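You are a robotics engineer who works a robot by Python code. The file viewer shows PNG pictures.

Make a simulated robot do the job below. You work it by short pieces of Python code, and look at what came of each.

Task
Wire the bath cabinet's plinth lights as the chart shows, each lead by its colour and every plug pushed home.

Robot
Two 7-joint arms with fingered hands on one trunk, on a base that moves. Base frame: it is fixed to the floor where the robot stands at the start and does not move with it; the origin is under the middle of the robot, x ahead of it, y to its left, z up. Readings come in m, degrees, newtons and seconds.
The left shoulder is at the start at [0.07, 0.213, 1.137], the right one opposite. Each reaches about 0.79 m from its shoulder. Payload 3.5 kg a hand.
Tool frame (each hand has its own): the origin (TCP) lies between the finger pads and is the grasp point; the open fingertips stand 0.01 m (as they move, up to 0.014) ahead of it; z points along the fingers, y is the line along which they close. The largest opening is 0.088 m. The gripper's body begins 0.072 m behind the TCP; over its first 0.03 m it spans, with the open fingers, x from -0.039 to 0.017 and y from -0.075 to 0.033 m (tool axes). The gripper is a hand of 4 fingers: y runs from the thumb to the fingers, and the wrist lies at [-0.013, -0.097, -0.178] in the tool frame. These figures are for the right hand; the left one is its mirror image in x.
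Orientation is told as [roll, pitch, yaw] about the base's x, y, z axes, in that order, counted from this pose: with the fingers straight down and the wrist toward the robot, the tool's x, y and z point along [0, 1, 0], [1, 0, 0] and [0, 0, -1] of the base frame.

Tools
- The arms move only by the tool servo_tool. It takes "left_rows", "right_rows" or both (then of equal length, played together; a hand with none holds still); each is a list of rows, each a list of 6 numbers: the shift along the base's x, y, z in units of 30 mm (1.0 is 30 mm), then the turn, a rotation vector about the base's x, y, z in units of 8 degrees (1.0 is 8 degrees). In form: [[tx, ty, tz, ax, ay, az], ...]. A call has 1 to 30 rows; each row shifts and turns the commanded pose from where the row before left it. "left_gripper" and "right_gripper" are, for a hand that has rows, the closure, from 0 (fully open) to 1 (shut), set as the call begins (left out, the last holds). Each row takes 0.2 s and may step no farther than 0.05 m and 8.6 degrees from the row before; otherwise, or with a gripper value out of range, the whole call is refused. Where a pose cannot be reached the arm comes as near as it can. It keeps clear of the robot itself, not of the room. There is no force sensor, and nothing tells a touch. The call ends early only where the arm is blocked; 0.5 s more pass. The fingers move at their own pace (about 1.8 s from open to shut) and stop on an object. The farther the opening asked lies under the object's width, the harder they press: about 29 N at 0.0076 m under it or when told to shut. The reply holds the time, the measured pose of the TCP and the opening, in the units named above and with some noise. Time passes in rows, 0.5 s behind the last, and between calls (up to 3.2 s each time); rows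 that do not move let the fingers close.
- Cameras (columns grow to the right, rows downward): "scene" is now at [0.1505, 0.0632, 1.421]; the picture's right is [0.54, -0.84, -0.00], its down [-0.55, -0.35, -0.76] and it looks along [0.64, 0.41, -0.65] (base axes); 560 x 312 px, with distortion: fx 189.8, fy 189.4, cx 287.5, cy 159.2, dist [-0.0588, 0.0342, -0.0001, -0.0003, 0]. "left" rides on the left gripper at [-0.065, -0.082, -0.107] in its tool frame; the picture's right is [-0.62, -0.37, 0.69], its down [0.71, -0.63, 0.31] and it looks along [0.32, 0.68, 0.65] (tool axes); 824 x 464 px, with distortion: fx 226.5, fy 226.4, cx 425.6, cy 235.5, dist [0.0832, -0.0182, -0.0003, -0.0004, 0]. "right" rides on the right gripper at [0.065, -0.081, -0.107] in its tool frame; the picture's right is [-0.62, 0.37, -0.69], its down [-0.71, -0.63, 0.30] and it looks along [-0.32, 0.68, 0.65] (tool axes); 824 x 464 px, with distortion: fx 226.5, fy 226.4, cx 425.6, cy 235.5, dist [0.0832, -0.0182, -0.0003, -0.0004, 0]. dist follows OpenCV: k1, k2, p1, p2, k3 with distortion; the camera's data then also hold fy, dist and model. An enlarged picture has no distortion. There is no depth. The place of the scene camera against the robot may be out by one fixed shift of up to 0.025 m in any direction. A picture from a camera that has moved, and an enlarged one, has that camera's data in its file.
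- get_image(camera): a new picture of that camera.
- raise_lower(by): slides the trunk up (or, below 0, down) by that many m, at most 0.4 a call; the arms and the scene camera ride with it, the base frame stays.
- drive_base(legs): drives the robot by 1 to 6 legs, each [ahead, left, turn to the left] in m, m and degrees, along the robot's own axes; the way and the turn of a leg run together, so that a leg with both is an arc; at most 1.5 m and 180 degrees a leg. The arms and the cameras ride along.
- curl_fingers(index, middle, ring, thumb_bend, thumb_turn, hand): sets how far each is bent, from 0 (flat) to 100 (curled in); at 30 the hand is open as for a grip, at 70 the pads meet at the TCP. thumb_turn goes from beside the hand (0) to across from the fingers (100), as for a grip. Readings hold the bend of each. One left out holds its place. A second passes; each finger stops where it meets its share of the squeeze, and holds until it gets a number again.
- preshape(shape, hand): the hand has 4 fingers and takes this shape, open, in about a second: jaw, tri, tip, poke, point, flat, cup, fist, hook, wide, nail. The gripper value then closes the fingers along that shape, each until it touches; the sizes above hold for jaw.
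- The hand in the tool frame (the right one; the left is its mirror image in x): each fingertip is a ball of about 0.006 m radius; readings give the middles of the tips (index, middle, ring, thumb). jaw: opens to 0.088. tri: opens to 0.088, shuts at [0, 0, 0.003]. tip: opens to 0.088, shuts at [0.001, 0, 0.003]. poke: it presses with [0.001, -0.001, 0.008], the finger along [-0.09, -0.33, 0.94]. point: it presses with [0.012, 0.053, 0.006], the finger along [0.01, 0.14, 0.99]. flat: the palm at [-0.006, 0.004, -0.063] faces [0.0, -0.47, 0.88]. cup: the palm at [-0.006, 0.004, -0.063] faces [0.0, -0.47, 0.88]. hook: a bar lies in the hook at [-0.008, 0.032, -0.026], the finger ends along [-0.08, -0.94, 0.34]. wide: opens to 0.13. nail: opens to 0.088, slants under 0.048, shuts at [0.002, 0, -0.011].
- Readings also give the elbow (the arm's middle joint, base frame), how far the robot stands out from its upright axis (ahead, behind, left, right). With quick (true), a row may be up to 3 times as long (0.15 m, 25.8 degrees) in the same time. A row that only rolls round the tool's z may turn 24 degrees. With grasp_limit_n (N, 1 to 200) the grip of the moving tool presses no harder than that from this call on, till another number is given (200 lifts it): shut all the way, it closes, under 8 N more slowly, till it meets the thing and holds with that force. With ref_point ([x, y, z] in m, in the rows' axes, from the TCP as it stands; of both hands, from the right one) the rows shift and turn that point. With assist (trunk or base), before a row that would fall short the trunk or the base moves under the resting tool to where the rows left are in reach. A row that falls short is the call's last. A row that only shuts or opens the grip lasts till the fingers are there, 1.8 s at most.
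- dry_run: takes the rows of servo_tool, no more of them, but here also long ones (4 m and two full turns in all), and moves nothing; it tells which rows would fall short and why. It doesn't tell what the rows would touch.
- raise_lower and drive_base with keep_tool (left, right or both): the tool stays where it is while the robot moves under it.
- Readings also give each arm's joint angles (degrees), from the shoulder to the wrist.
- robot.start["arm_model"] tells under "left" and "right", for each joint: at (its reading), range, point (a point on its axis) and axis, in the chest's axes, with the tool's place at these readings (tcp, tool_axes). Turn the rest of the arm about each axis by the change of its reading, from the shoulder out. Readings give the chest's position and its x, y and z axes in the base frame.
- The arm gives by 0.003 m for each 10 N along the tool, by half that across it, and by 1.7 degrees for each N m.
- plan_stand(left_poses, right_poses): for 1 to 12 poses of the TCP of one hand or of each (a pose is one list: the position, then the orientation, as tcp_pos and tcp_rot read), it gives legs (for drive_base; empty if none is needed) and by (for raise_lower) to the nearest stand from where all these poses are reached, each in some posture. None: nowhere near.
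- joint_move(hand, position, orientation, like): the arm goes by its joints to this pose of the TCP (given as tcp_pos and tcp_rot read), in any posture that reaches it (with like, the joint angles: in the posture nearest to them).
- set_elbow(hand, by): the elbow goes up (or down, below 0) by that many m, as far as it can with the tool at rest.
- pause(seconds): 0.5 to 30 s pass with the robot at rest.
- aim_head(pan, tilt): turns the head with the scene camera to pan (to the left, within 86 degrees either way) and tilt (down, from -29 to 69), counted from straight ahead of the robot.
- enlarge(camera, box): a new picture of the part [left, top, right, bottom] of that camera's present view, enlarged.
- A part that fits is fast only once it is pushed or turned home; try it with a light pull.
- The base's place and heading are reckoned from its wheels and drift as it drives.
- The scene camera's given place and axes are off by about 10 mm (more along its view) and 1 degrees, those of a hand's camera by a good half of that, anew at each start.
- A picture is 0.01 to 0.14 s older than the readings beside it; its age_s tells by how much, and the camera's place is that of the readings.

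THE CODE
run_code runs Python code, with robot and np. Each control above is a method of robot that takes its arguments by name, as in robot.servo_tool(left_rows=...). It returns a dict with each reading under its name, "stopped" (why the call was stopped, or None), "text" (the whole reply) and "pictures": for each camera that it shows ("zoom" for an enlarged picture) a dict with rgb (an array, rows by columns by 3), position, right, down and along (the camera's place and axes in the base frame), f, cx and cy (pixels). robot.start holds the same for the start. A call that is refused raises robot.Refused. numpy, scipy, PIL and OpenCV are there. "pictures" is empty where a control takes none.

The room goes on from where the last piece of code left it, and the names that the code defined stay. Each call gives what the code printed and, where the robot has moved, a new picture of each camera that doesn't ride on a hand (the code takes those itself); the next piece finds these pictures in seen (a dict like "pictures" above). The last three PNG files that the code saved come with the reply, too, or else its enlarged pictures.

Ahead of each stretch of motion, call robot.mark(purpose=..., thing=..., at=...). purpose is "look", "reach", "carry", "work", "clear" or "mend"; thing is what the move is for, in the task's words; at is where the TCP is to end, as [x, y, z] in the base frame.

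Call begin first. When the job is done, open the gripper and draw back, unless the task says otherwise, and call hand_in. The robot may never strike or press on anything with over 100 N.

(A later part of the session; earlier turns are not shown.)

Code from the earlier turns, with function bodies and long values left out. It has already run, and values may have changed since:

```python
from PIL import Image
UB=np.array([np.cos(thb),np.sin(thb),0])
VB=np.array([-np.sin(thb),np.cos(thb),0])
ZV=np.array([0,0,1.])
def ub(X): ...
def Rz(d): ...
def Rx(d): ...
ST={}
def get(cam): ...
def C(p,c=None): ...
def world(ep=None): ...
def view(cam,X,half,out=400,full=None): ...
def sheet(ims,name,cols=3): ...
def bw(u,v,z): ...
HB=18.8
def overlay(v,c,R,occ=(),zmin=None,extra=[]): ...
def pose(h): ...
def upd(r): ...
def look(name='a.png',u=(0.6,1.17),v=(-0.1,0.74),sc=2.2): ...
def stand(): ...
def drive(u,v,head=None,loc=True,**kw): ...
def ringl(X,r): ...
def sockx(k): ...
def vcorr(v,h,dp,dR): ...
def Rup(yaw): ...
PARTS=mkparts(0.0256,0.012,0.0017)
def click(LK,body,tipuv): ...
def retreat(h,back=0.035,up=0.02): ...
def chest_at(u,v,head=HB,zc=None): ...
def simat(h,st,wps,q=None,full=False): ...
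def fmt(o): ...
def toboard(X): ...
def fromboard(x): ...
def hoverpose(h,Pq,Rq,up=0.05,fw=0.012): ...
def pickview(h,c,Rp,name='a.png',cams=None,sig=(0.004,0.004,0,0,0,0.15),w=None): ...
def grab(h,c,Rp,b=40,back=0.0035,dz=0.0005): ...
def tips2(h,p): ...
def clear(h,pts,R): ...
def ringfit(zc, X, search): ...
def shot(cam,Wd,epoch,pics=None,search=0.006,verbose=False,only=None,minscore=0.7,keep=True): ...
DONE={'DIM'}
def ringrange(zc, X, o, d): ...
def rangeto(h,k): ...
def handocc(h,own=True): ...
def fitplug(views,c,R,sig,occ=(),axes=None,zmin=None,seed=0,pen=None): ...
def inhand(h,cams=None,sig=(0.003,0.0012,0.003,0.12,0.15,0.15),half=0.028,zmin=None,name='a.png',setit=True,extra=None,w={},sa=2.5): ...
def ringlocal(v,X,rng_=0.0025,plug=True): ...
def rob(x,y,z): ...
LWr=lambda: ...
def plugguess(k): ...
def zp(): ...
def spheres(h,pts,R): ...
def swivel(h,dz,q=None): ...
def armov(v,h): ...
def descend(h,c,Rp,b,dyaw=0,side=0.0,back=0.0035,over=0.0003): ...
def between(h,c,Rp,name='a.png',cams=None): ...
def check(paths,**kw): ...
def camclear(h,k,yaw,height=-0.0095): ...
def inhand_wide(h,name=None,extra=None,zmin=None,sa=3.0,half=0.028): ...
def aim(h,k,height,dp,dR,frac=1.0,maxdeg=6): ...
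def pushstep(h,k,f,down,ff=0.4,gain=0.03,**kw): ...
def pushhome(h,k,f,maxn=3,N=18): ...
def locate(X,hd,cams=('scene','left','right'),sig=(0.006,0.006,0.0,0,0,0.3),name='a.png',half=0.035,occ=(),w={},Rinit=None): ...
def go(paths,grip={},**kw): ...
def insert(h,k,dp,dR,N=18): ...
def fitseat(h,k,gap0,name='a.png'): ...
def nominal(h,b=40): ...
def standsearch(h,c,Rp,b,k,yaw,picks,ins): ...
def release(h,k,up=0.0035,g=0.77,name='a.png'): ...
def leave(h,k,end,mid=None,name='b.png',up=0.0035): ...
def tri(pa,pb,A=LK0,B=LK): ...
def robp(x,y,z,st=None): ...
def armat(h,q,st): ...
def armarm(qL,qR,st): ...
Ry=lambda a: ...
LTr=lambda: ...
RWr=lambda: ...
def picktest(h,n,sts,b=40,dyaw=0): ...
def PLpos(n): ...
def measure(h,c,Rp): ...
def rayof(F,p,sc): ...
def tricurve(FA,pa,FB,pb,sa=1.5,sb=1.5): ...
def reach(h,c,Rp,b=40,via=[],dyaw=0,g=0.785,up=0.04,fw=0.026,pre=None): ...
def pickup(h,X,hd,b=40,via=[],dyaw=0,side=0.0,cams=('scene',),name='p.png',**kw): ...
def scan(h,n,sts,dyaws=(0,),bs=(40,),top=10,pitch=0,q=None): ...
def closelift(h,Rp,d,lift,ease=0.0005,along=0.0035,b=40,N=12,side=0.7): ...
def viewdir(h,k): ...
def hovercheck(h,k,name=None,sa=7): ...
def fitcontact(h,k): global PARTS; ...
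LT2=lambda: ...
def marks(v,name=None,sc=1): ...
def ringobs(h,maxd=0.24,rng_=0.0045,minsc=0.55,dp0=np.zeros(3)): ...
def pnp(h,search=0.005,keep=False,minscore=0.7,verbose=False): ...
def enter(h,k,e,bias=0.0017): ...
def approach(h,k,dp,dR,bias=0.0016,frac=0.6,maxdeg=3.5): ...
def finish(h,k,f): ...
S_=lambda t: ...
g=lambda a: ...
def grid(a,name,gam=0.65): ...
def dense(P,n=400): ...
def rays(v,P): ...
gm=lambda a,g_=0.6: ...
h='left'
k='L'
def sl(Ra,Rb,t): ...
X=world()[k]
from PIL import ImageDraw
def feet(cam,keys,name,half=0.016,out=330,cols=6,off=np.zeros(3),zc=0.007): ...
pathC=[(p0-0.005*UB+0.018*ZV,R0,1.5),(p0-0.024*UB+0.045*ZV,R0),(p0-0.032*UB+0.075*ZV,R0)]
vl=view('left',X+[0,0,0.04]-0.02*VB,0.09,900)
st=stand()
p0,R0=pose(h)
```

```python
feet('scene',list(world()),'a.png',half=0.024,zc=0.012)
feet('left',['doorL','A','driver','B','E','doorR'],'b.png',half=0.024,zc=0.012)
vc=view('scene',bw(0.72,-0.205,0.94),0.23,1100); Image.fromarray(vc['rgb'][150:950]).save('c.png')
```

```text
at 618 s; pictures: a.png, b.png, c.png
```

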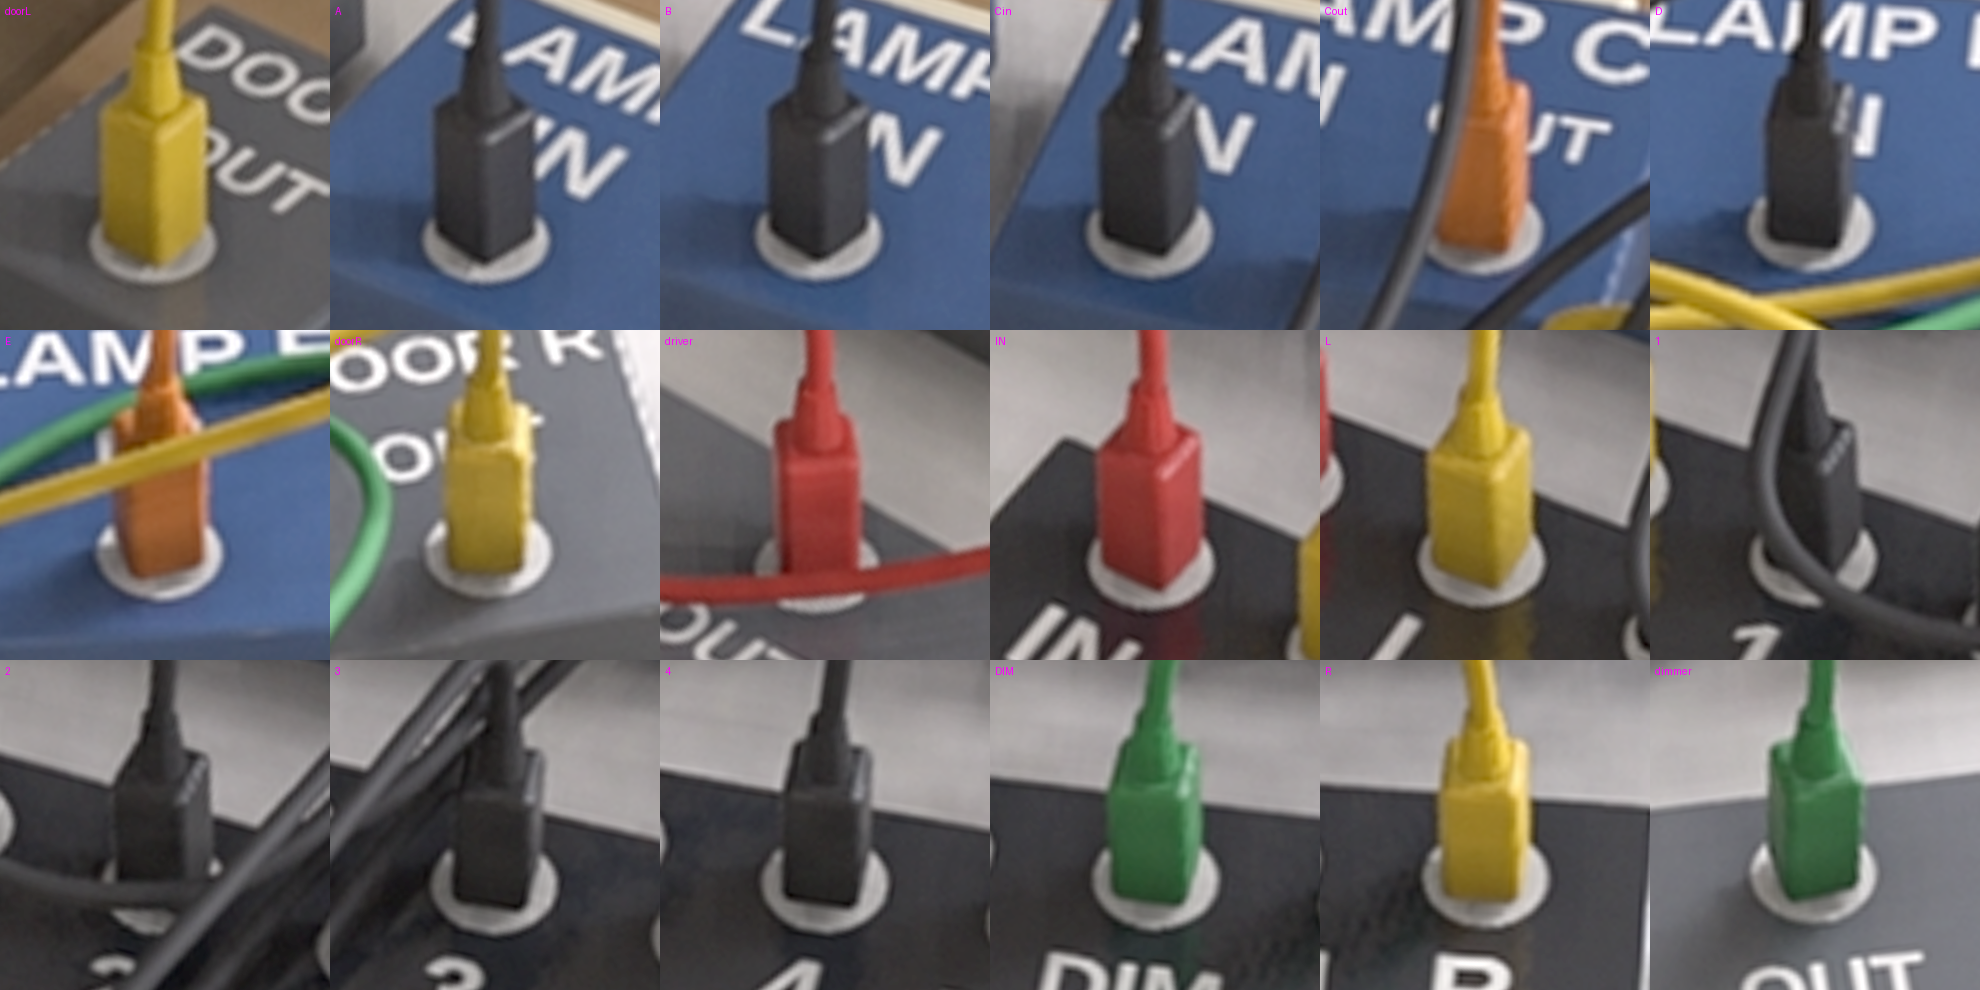

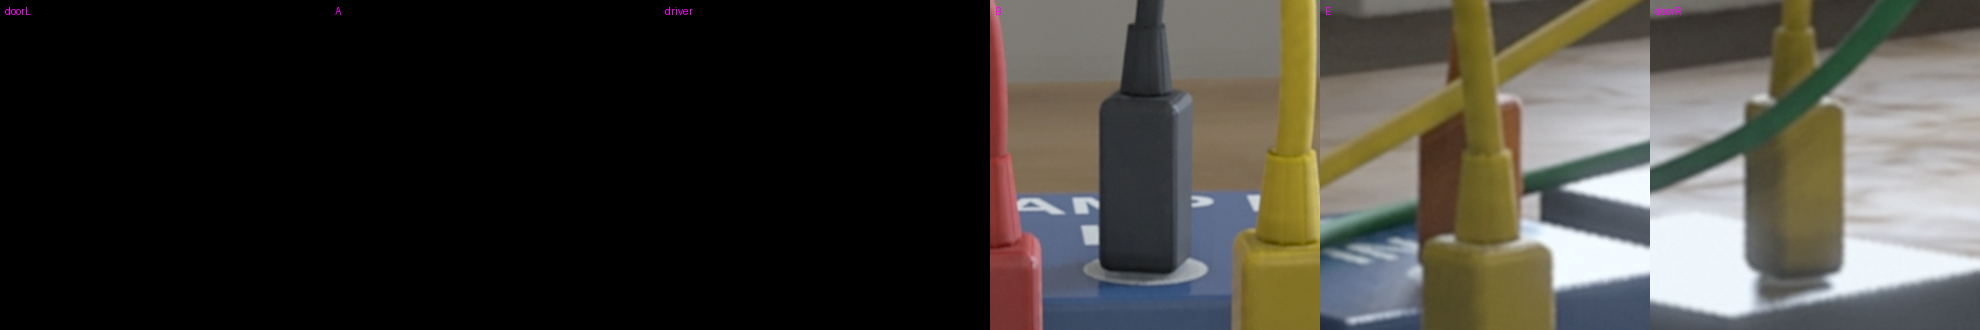

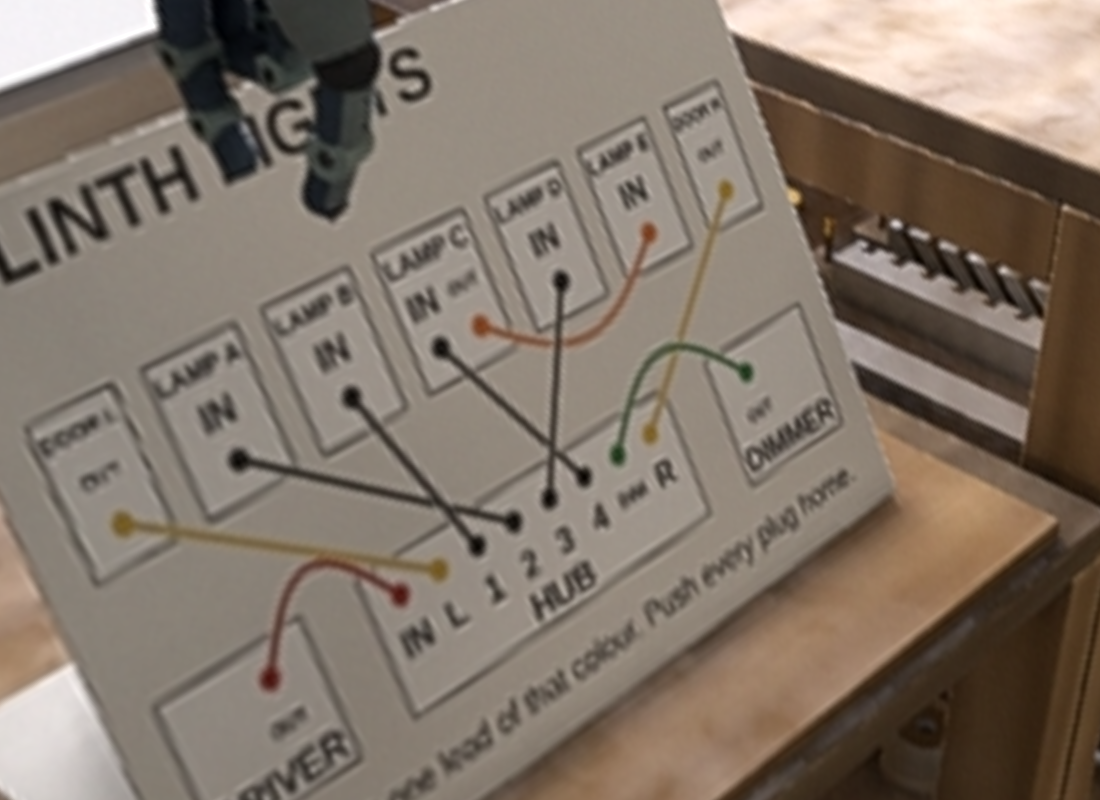

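```python
ims=[]
for k_ in ['driver','doorL','IN','E','doorR','L']:
    Xk=world()[k_]; v_=view('scene',Xk+[0,0,0.014],0.028,540)
    sh,rs_,scl=ringlocal(v_,Xk); v_['position']=v_['position']+sh*(rs_>0.2)
    best=None; P0_=PARTS
    try:
        for g0 in (0.0005,0.0045):
          for yw in (HB,HB+30,HB+60):
            off=0.0128+g0+0.001; PARTS=[M-[off,0,0] for M in P0_]
            pen=lambda cc,RR:(np.degrees(np.hypot(RR[:,0,0],RR[:,1,0]))/1.5)**2+(np.linalg.norm((cc-Xk)[:,:2],axis=1)/0.0002)**2
            c,Rp,s_=fitplug([v_],Xk-[0,0,0.001],Rup(yw),[0.0003,0.0003,0.002,0.02,0.02,0.25],[],zmin=Xk[2],pen=pen)
            if best is None or s_>best[0]: best=(s_,(c-off*Rp[:,0])[2]-0.0128-Xk[2],overlay(v_,c,Rp,[],Xk[2]+0.0002,extra=[ringl(Xk,0.009)]))
    finally: PARTS=P0_
    print(k_,'gap %.1f score %.2f ring %.2f'%(best[1]*1000,best[0],rs_),(sh*1000).round(1)); ims.append(best[2])
sheet(ims,'a.png',3)
```

```text
driver gap -0.3 score 0.59 ring 0.40 [1.8 0.6 1.6]
doorL gap 1.0 score 0.65 ring 0.61 [2.3 0.  1.7]
IN gap 1.0 score 0.63 ring 0.71 [1.5 0.5 1.3]
E gap 1.2 score 0.61 ring 0.69 [ 0.3 -0.7  0.1]
doorR gap 0.5 score 0.67 ring 0.63 [-0.1 -1.2 -0.2]
L gap 0.5 score 0.64 ring 0.71 [1.1 0.6 1.1]
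at 618 s; pictures: a.png
```

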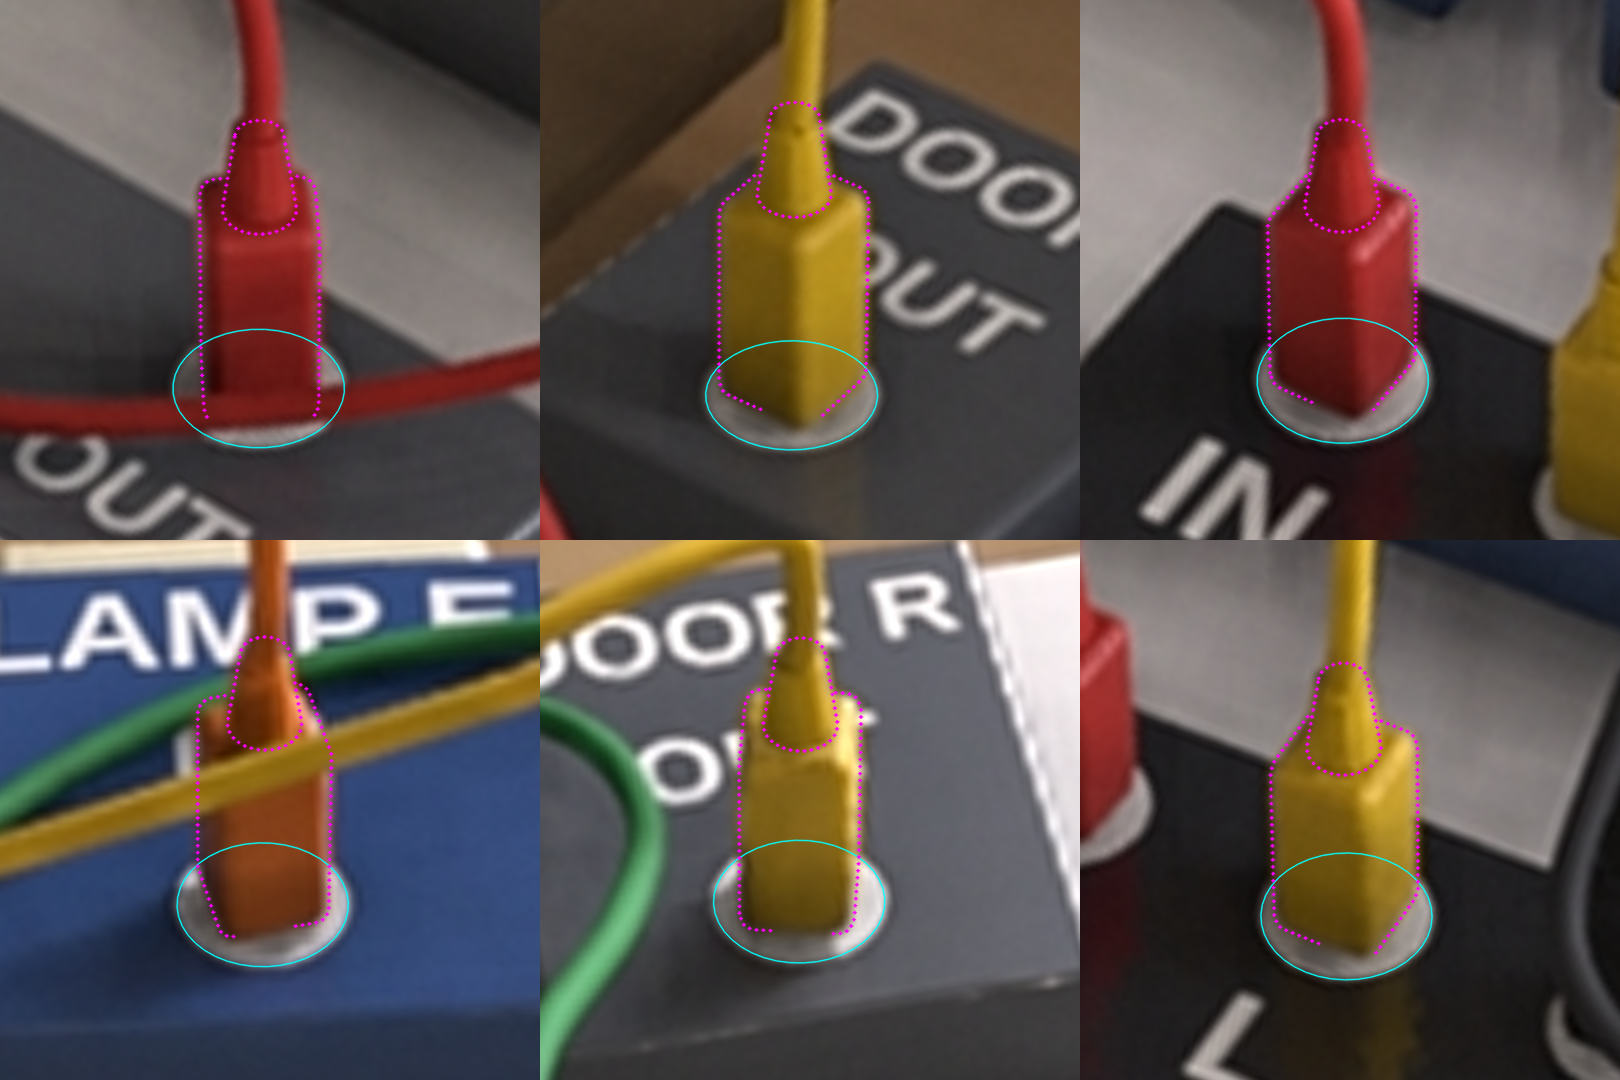

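```python
robot.mark(purpose='clear',thing='bath cabinet wiring board',at=pose('left')[0].tolist())
upd(robot.servo_tool(left_rows=[[0]*6],left_gripper=0.0))
print(ST['left_width'],ST['right_width'],ub(pose('left')[0]),ub(pose('right')[0]))
LK=look('a.png',v=(-0.15,0.80))
```

```text
0.0763 0.0199 [0.4974 0.4797 0.9473] [ 0.6354 -0.0171  1.1517]
at 624 s; pictures: scene, a.png
```

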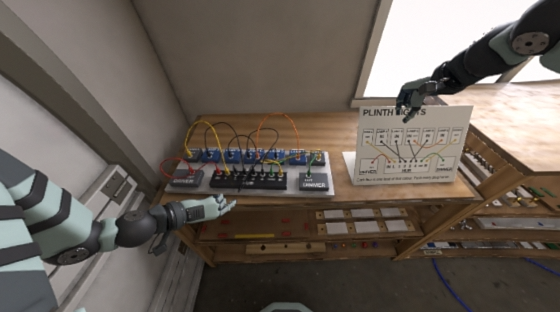

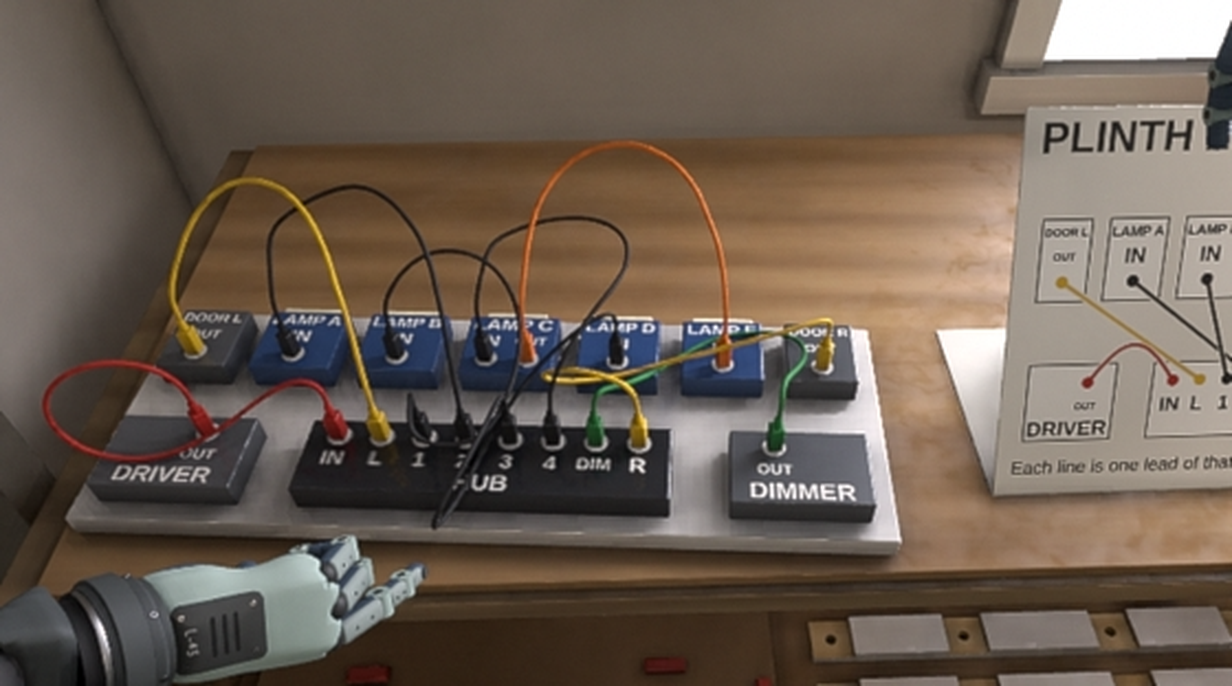

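Request:
hand_in()

```text
Handed in.
```

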